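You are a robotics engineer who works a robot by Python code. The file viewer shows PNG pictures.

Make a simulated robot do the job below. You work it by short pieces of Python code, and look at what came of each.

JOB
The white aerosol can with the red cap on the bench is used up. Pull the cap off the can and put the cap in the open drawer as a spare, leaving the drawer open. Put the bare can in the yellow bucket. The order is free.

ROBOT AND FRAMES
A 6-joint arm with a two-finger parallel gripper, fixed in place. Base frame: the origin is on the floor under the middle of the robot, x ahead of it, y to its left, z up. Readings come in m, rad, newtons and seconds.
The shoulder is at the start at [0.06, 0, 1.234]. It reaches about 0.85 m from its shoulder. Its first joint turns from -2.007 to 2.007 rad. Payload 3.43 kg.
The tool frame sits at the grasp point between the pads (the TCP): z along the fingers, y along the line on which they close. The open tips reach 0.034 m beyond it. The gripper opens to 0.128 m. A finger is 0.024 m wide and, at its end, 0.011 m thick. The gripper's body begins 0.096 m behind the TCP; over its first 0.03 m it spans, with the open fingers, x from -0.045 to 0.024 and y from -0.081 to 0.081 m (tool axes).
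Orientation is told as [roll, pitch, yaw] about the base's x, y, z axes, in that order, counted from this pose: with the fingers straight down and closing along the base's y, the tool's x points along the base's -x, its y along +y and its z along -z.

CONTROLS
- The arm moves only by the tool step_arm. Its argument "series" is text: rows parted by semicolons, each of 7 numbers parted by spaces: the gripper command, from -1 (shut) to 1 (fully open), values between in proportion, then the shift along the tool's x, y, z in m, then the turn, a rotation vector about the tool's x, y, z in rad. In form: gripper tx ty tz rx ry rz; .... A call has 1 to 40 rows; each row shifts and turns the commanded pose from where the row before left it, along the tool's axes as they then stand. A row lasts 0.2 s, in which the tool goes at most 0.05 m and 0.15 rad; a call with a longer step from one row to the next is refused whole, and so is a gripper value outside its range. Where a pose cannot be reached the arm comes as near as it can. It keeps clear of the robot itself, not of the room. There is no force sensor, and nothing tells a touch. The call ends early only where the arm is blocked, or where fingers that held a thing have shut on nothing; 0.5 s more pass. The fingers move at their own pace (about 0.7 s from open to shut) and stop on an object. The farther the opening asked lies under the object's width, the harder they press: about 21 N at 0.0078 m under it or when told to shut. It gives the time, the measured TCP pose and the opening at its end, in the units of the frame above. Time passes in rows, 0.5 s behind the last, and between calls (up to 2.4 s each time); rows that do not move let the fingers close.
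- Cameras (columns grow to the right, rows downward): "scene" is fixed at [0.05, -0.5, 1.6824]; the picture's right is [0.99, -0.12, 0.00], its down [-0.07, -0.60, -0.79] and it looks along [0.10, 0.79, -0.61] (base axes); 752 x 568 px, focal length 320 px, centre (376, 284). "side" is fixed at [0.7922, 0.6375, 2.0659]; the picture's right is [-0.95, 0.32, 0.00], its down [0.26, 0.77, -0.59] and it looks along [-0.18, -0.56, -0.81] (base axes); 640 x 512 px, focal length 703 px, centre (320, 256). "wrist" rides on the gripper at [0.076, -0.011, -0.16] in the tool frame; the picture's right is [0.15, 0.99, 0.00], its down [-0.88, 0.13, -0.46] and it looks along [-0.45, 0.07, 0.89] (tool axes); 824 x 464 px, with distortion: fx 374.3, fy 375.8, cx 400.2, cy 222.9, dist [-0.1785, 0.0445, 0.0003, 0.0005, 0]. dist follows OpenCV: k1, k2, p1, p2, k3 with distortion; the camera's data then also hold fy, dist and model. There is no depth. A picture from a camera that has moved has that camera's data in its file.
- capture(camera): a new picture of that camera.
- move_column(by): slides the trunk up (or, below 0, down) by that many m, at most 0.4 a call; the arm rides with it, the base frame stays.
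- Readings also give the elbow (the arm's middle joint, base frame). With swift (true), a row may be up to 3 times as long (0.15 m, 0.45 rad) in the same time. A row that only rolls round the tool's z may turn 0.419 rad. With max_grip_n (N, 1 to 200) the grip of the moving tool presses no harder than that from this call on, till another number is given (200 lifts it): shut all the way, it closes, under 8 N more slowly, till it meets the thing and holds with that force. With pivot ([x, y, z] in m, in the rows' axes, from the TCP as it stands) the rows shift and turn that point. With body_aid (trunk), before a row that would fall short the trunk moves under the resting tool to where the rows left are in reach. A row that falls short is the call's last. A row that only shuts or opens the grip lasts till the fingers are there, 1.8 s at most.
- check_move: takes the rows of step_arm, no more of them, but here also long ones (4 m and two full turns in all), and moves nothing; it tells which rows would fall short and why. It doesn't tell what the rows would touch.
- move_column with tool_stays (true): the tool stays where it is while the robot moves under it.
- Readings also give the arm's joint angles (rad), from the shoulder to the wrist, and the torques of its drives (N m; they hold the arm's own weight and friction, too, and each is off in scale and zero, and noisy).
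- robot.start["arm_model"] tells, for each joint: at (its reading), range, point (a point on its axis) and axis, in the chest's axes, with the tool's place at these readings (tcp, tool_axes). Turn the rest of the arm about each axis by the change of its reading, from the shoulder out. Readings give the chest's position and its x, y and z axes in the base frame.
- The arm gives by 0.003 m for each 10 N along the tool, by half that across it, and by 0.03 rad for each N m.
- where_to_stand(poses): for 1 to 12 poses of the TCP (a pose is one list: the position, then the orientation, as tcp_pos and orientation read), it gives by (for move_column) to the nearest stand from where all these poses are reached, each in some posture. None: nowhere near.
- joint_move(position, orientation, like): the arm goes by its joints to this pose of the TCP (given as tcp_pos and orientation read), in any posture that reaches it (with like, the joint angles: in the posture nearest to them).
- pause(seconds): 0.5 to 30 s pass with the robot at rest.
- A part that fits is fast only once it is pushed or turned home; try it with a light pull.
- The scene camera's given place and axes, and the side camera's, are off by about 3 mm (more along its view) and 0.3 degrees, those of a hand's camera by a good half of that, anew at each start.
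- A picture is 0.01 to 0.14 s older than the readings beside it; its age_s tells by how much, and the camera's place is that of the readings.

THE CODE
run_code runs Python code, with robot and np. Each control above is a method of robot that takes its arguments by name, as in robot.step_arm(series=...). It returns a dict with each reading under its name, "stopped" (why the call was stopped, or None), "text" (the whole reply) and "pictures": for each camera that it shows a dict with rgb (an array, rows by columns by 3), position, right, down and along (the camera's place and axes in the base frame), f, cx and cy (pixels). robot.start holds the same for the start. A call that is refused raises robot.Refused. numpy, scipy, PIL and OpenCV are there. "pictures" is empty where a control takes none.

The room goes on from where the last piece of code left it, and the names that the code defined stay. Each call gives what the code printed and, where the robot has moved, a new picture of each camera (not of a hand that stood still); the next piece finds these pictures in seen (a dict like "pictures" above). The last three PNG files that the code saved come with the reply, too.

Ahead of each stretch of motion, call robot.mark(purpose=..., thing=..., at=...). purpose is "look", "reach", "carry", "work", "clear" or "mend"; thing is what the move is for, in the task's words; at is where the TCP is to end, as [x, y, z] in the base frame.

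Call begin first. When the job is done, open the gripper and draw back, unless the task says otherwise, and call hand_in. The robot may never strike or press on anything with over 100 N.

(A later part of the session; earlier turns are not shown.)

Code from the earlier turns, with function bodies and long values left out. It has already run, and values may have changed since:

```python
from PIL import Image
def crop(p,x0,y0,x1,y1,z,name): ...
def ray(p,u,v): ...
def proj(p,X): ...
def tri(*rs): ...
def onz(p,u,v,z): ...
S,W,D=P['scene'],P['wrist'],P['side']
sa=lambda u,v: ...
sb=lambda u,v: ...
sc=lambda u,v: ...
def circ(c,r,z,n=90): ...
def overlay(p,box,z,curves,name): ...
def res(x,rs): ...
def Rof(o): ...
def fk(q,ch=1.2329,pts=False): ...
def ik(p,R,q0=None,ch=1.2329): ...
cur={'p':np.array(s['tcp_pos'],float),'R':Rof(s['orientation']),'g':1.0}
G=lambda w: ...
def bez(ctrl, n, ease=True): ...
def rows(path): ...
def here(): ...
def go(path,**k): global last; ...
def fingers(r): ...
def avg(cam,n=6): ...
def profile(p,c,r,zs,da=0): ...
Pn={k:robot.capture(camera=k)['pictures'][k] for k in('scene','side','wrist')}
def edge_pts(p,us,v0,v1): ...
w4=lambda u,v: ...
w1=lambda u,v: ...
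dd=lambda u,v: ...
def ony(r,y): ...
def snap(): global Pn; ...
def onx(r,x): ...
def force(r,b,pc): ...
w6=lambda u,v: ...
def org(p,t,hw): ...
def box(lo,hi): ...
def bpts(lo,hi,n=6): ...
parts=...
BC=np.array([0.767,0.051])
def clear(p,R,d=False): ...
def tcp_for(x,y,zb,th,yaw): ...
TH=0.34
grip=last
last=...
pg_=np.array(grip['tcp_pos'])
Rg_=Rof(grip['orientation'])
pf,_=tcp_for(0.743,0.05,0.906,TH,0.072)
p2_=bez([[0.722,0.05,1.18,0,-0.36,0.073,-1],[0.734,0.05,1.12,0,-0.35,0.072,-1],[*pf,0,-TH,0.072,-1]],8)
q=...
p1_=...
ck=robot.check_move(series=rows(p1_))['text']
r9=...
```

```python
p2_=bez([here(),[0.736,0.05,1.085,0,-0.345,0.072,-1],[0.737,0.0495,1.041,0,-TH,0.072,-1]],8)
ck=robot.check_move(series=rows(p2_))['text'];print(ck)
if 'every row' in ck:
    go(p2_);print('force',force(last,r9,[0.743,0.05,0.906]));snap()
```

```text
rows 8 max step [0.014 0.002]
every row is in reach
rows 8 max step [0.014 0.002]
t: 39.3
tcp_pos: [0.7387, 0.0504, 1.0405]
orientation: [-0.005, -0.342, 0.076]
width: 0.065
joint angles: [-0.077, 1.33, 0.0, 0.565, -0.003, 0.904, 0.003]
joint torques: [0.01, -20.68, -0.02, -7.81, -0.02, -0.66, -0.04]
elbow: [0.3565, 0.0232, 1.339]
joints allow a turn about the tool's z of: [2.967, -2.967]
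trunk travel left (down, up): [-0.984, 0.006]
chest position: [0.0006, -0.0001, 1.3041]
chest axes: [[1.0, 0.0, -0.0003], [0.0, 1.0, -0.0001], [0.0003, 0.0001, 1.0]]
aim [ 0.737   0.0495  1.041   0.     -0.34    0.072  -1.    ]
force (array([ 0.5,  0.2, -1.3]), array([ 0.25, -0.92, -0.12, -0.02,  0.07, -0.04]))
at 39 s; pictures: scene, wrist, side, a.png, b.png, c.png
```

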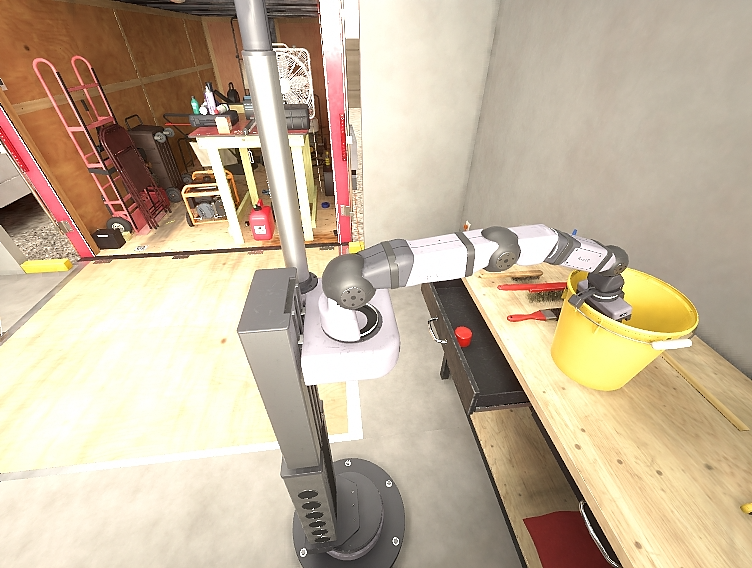

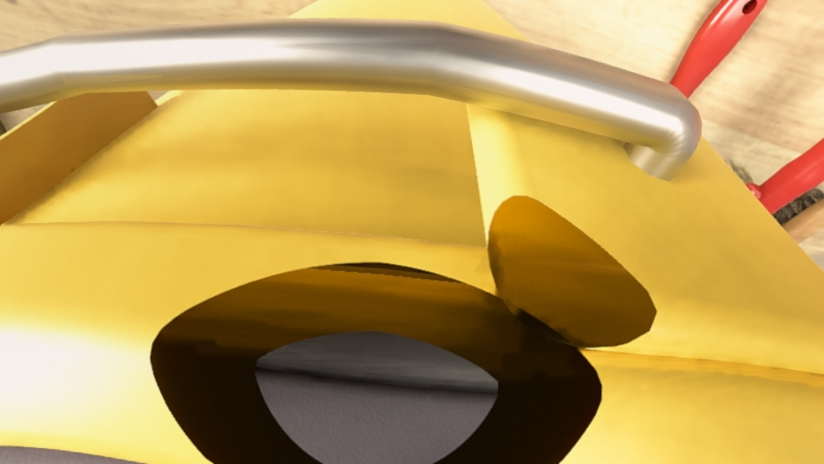

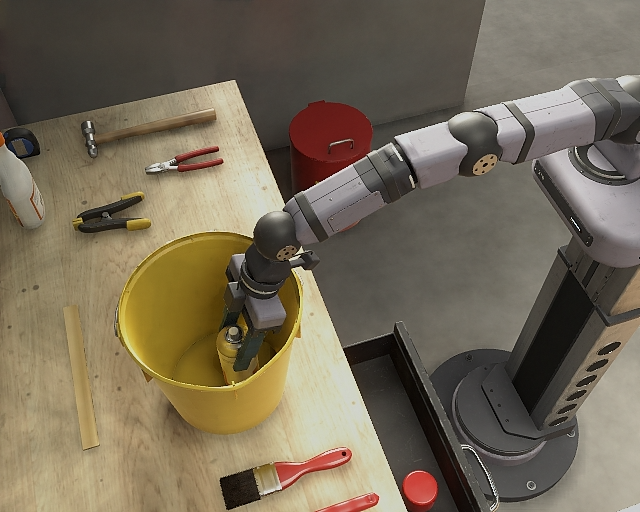

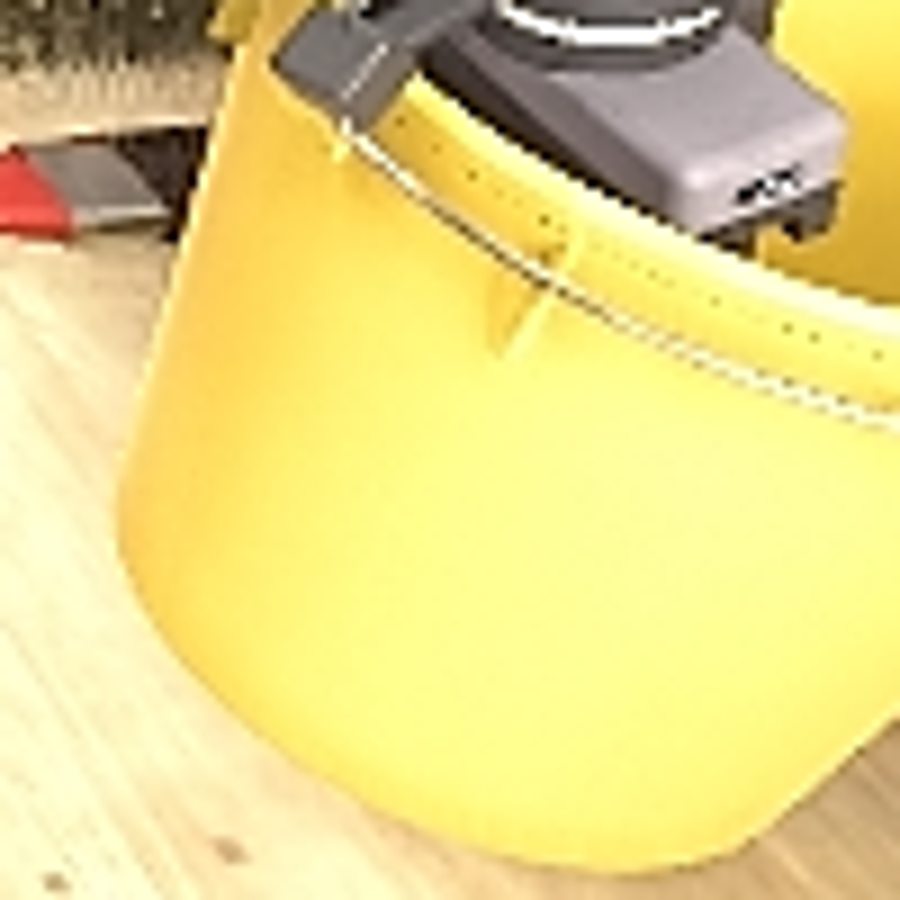

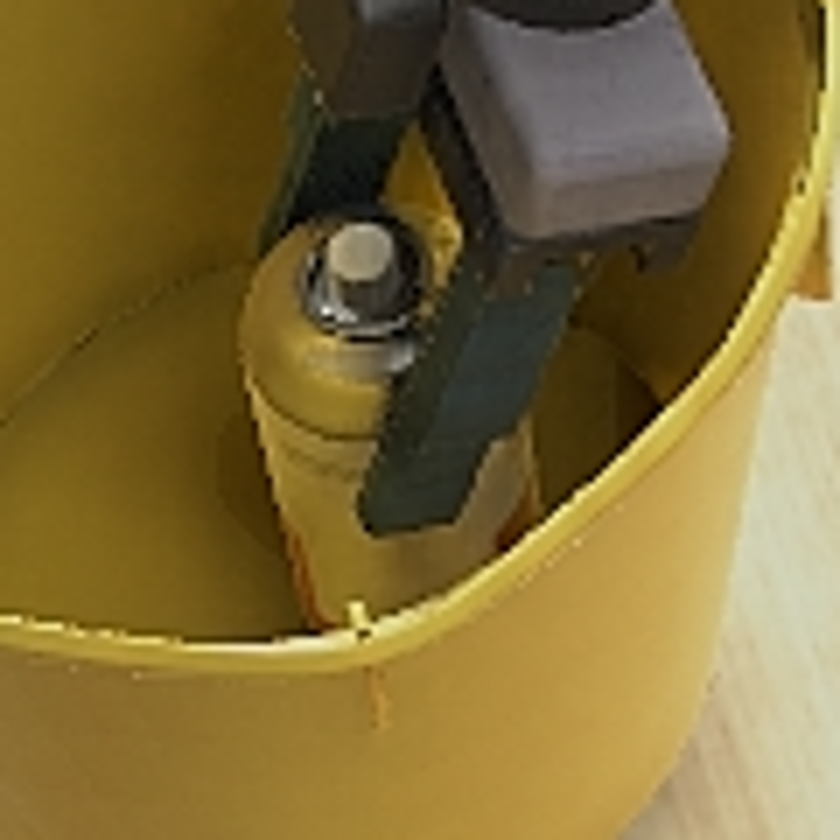

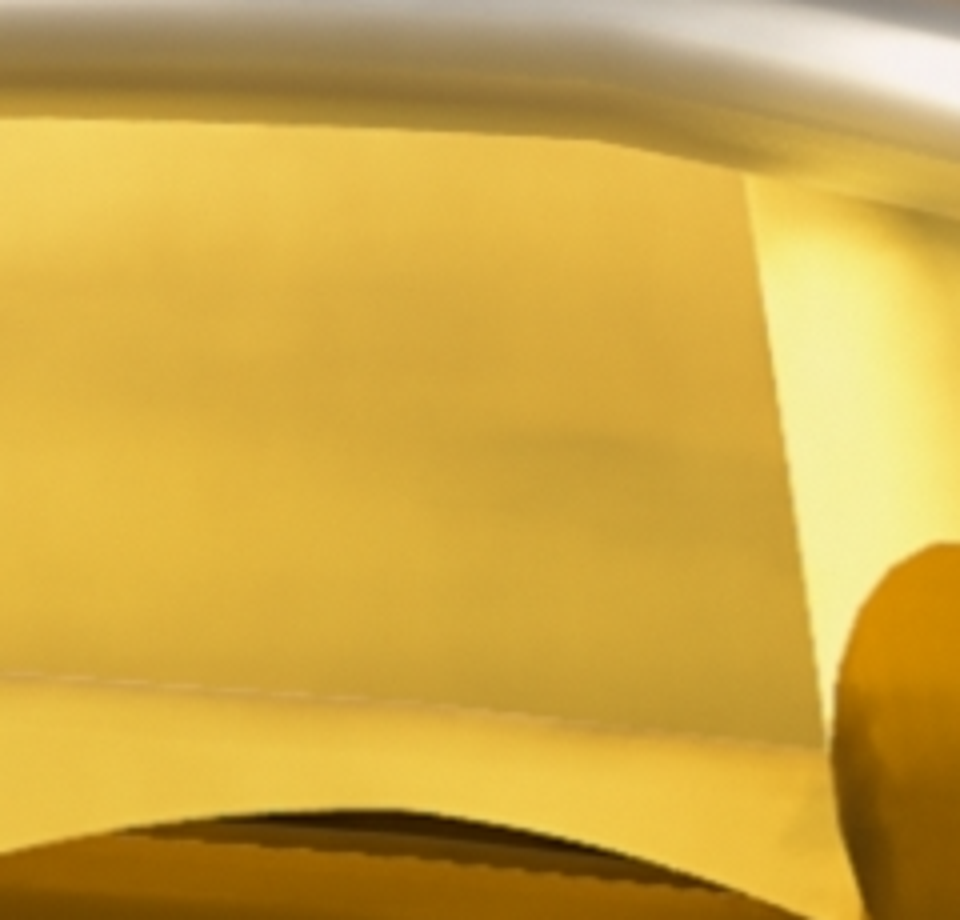

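```python
r10=last;h=here();a=list(h);a[2]-=0.003;a[0]-=0.0015
go(bez([h,a],2));print('force',force(last,r10,[0.743,0.05,0.903]))
h=here();g_=G(0.088)
pathO=[(cur['p'],cur['R'],g_)]+bez([[*h[:6],g_],[0.736,0.05,1.10,0,-0.345,0.072,g_],[0.715,0.05,1.28,0,-0.44,0.072,g_],[0.53,0.07,1.32,0,-0.3,0.12,1]],14)
print([clear(p,R,True) for p,R,g in pathO[:4]])
parts.pop('can');print([clear(p,R) for p,R,g in pathO]);print(robot.check_move(series=rows(pathO))['text'])
```

```text
rows 2 max step [0.002 0.   ]
t: 39.9
tcp_pos: [0.7372, 0.0494, 1.0395]
orientation: [-0.004, -0.346, 0.076]
width: 0.065
joint angles: [-0.075, 1.316, 0.0, 0.6, -0.005, 0.88, 0.003]
joint torques: [0.06, -20.02, 0.06, -6.73, 0.01, -0.62, -0.03]
elbow: [0.3549, 0.0218, 1.3454]
joints allow a turn about the tool's z of: [2.967, -2.967]
trunk travel left (down, up): [-0.984, 0.006]
chest position: [0.0002, -0.0001, 1.3042]
chest axes: [[1.0, 0.0, 0.0], [0.0, 1.0, -0.0001], [0.0, 0.0001, 1.0]]
aim [ 0.7355  0.0495  1.038   0.     -0.34    0.072  -1.    ]
force (array([-0.3, -0.1,  2. ]), array([0.05, 0.66, 1.08, 0.03, 0.04, 0.01]))
[{'body': 0.01, 'box': 0.071, 'cam': 0.011, 'arm': 0.014, 'ring': 0.013, 'fing': 0.029, 'can': 0.041}, {'body': 0.013, 'box': 0.074, 'cam': 0.019, 'arm': 0.025, 'ring': 0.021, 'fing': 0.03, 'can': 0.042}, {'body': 0.018, 'box': 0.079, 'cam': 0.033, 'arm': 0.043, 'ring': 0.038, 'fing': 0.031, 'can': 0.045}, {'body': 0.025, 'box': 0.088, 'cam': 0.055, 'arm': 0.068, 'ring': 0.062, 'fing': 0.036, 'can': 0.048}]
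[0.01, 0.013, 0.018, 0.025, 0.042, 0.047, 0.055, 0.056, 0.067, 0.084, 0.098, 0.114, 0.129, 0.139, 0.146]
rows 15 max step [0.039 0.021]
every row is in reach
at 40 s; pictures: scene, wrist, side
```

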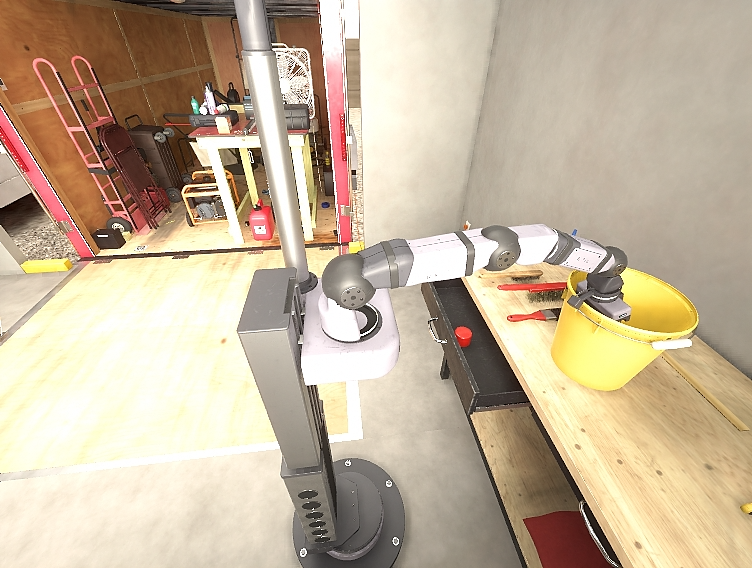

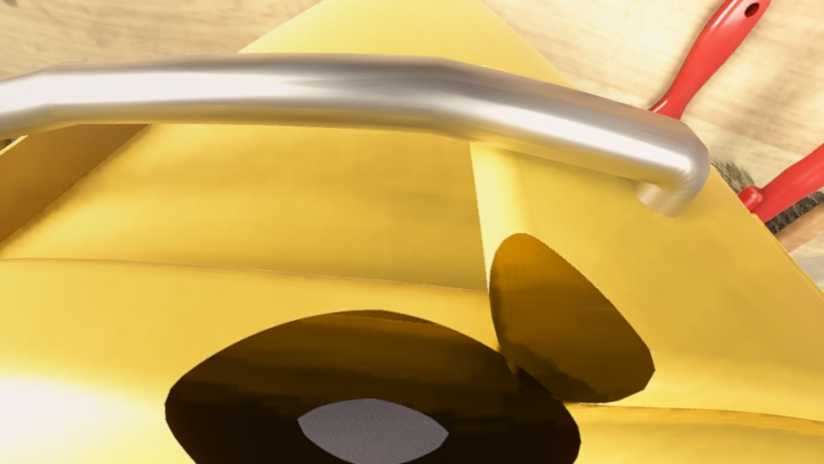

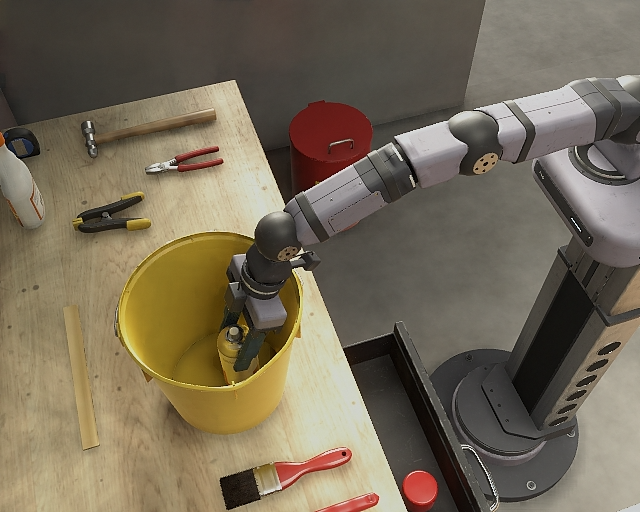

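```python
robot.mark(purpose='clear',thing='bare aerosol can: leave it in the yellow bucket',at=[0.53,0.07,1.32])
go(pathO)
Df=robot.capture(camera='side')['pictures']['side'];Sf=robot.capture(camera='scene')['pictures']['scene']
crop(Df,90,200,530,512,3,'a.png')
Image.fromarray(np.clip(np.abs(Df['rgb'].astype(int)-D['rgb'])*3,0,255).astype(np.uint8)).save('b.png')
Image.fromarray(np.clip(np.abs(Sf['rgb'].astype(int)-S['rgb'])*3,0,255).astype(np.uint8)).save('c.png')
```

```text
rows 15 max step [0.039 0.021]
t: 43.7
tcp_pos: [0.5302, 0.0718, 1.3177]
orientation: [0.0, -0.303, 0.119]
width: 0.126
joint angles: [-0.155, 0.213, 0.0, 1.569, -0.012, 1.054, 0.04]
joint torques: [0.19, -9.79, 0.01, -6.84, 0.07, -0.37, -0.08]
elbow: [0.1557, 0.0144, 1.5873]
joints allow a turn about the tool's z of: [2.967, -2.967]
trunk travel left (down, up): [-0.984, 0.006]
chest position: [0.0003, -0.0002, 1.3041]
chest axes: [[1.0, 0.0, -0.0001], [0.0, 1.0, 0.0], [0.0001, 0.0, 1.0]]
aim [ 0.53  0.07  1.32  0.   -0.3   0.12  1.  ]
at 44 s; pictures: scene, wrist, side, a.png, b.png, c.png
```

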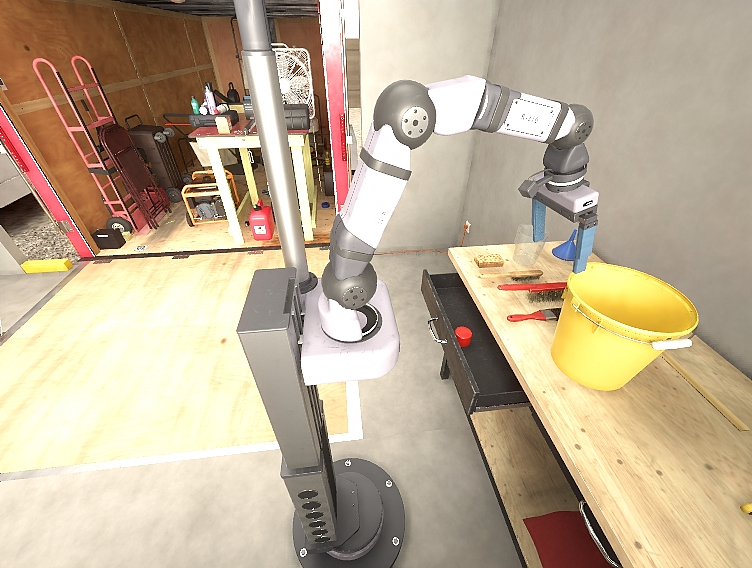

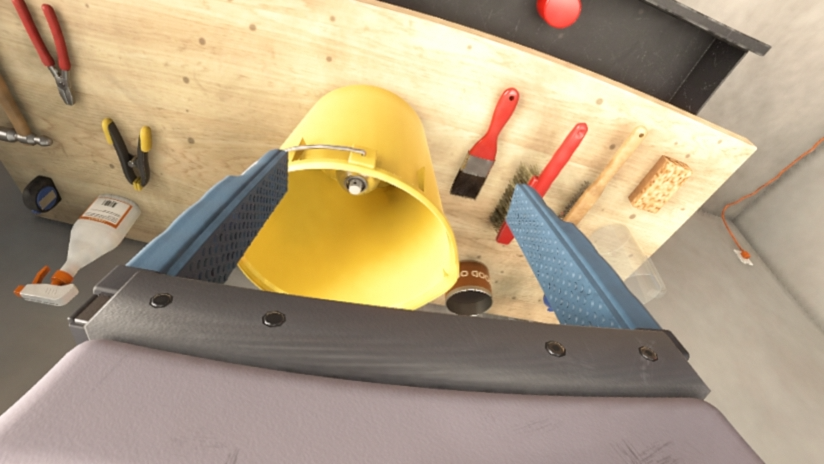

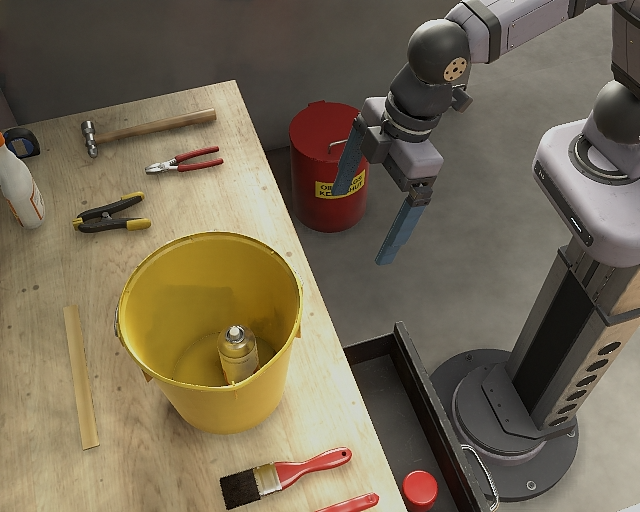

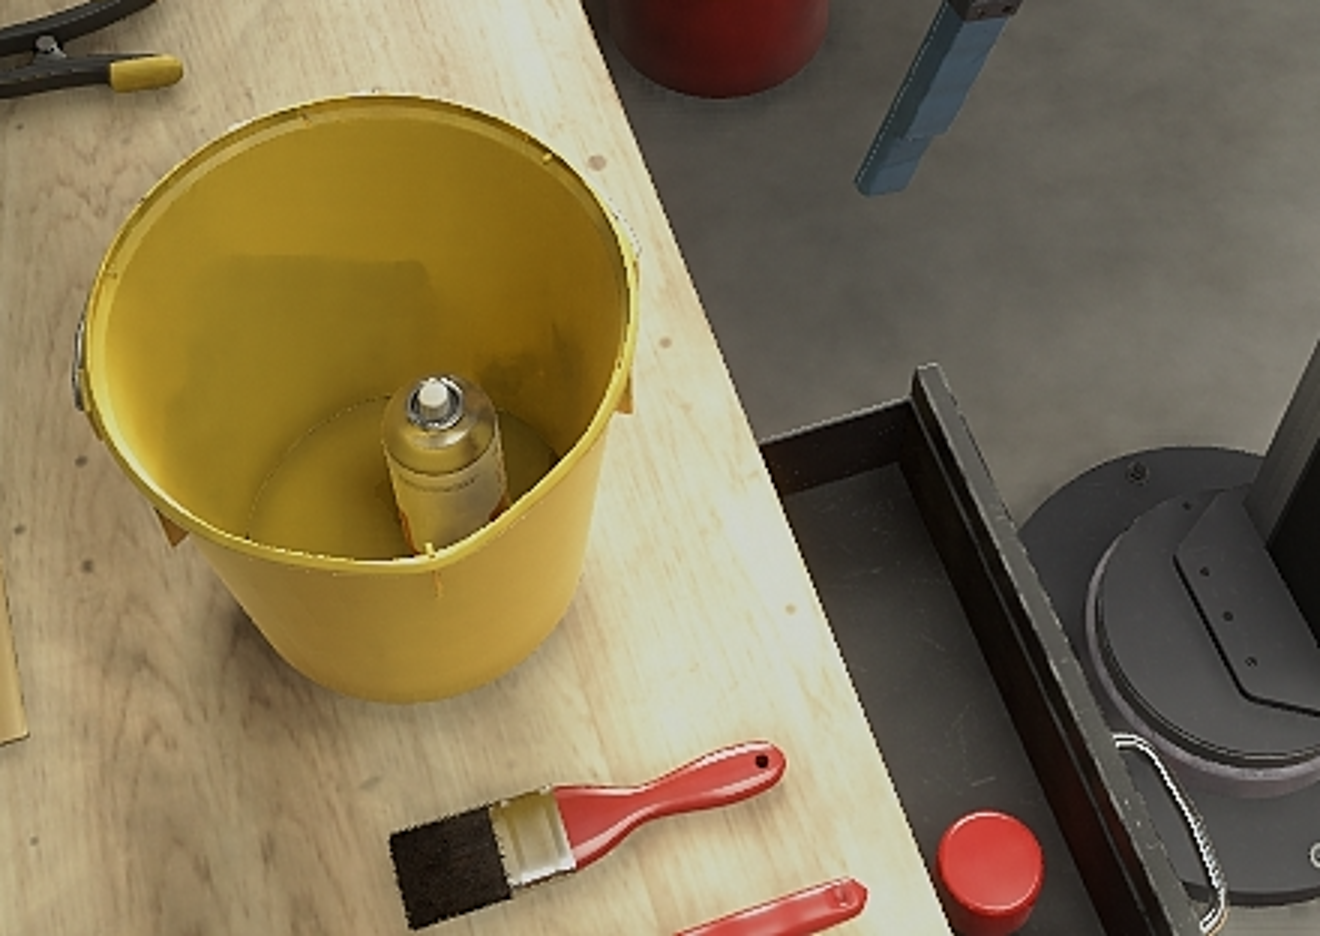

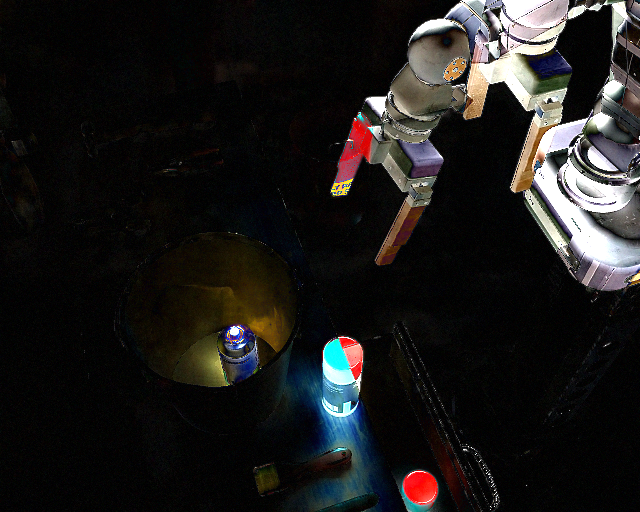

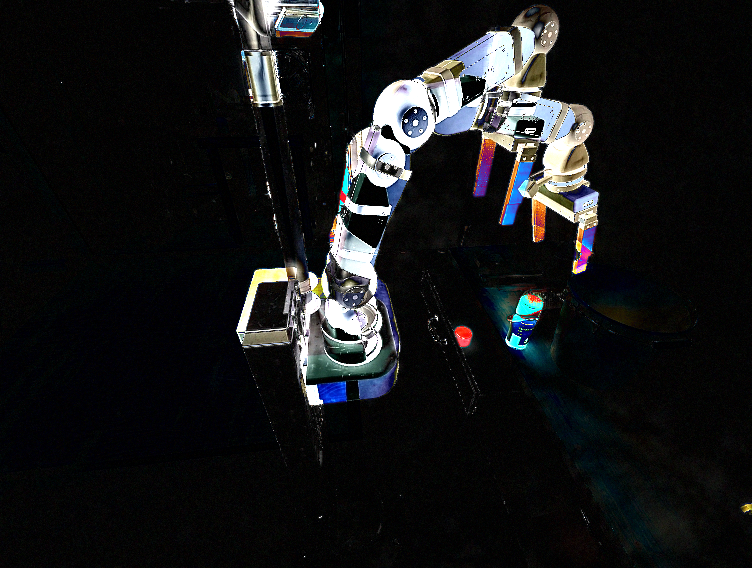

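Request:
hand_in()

```text
Handed in.
```

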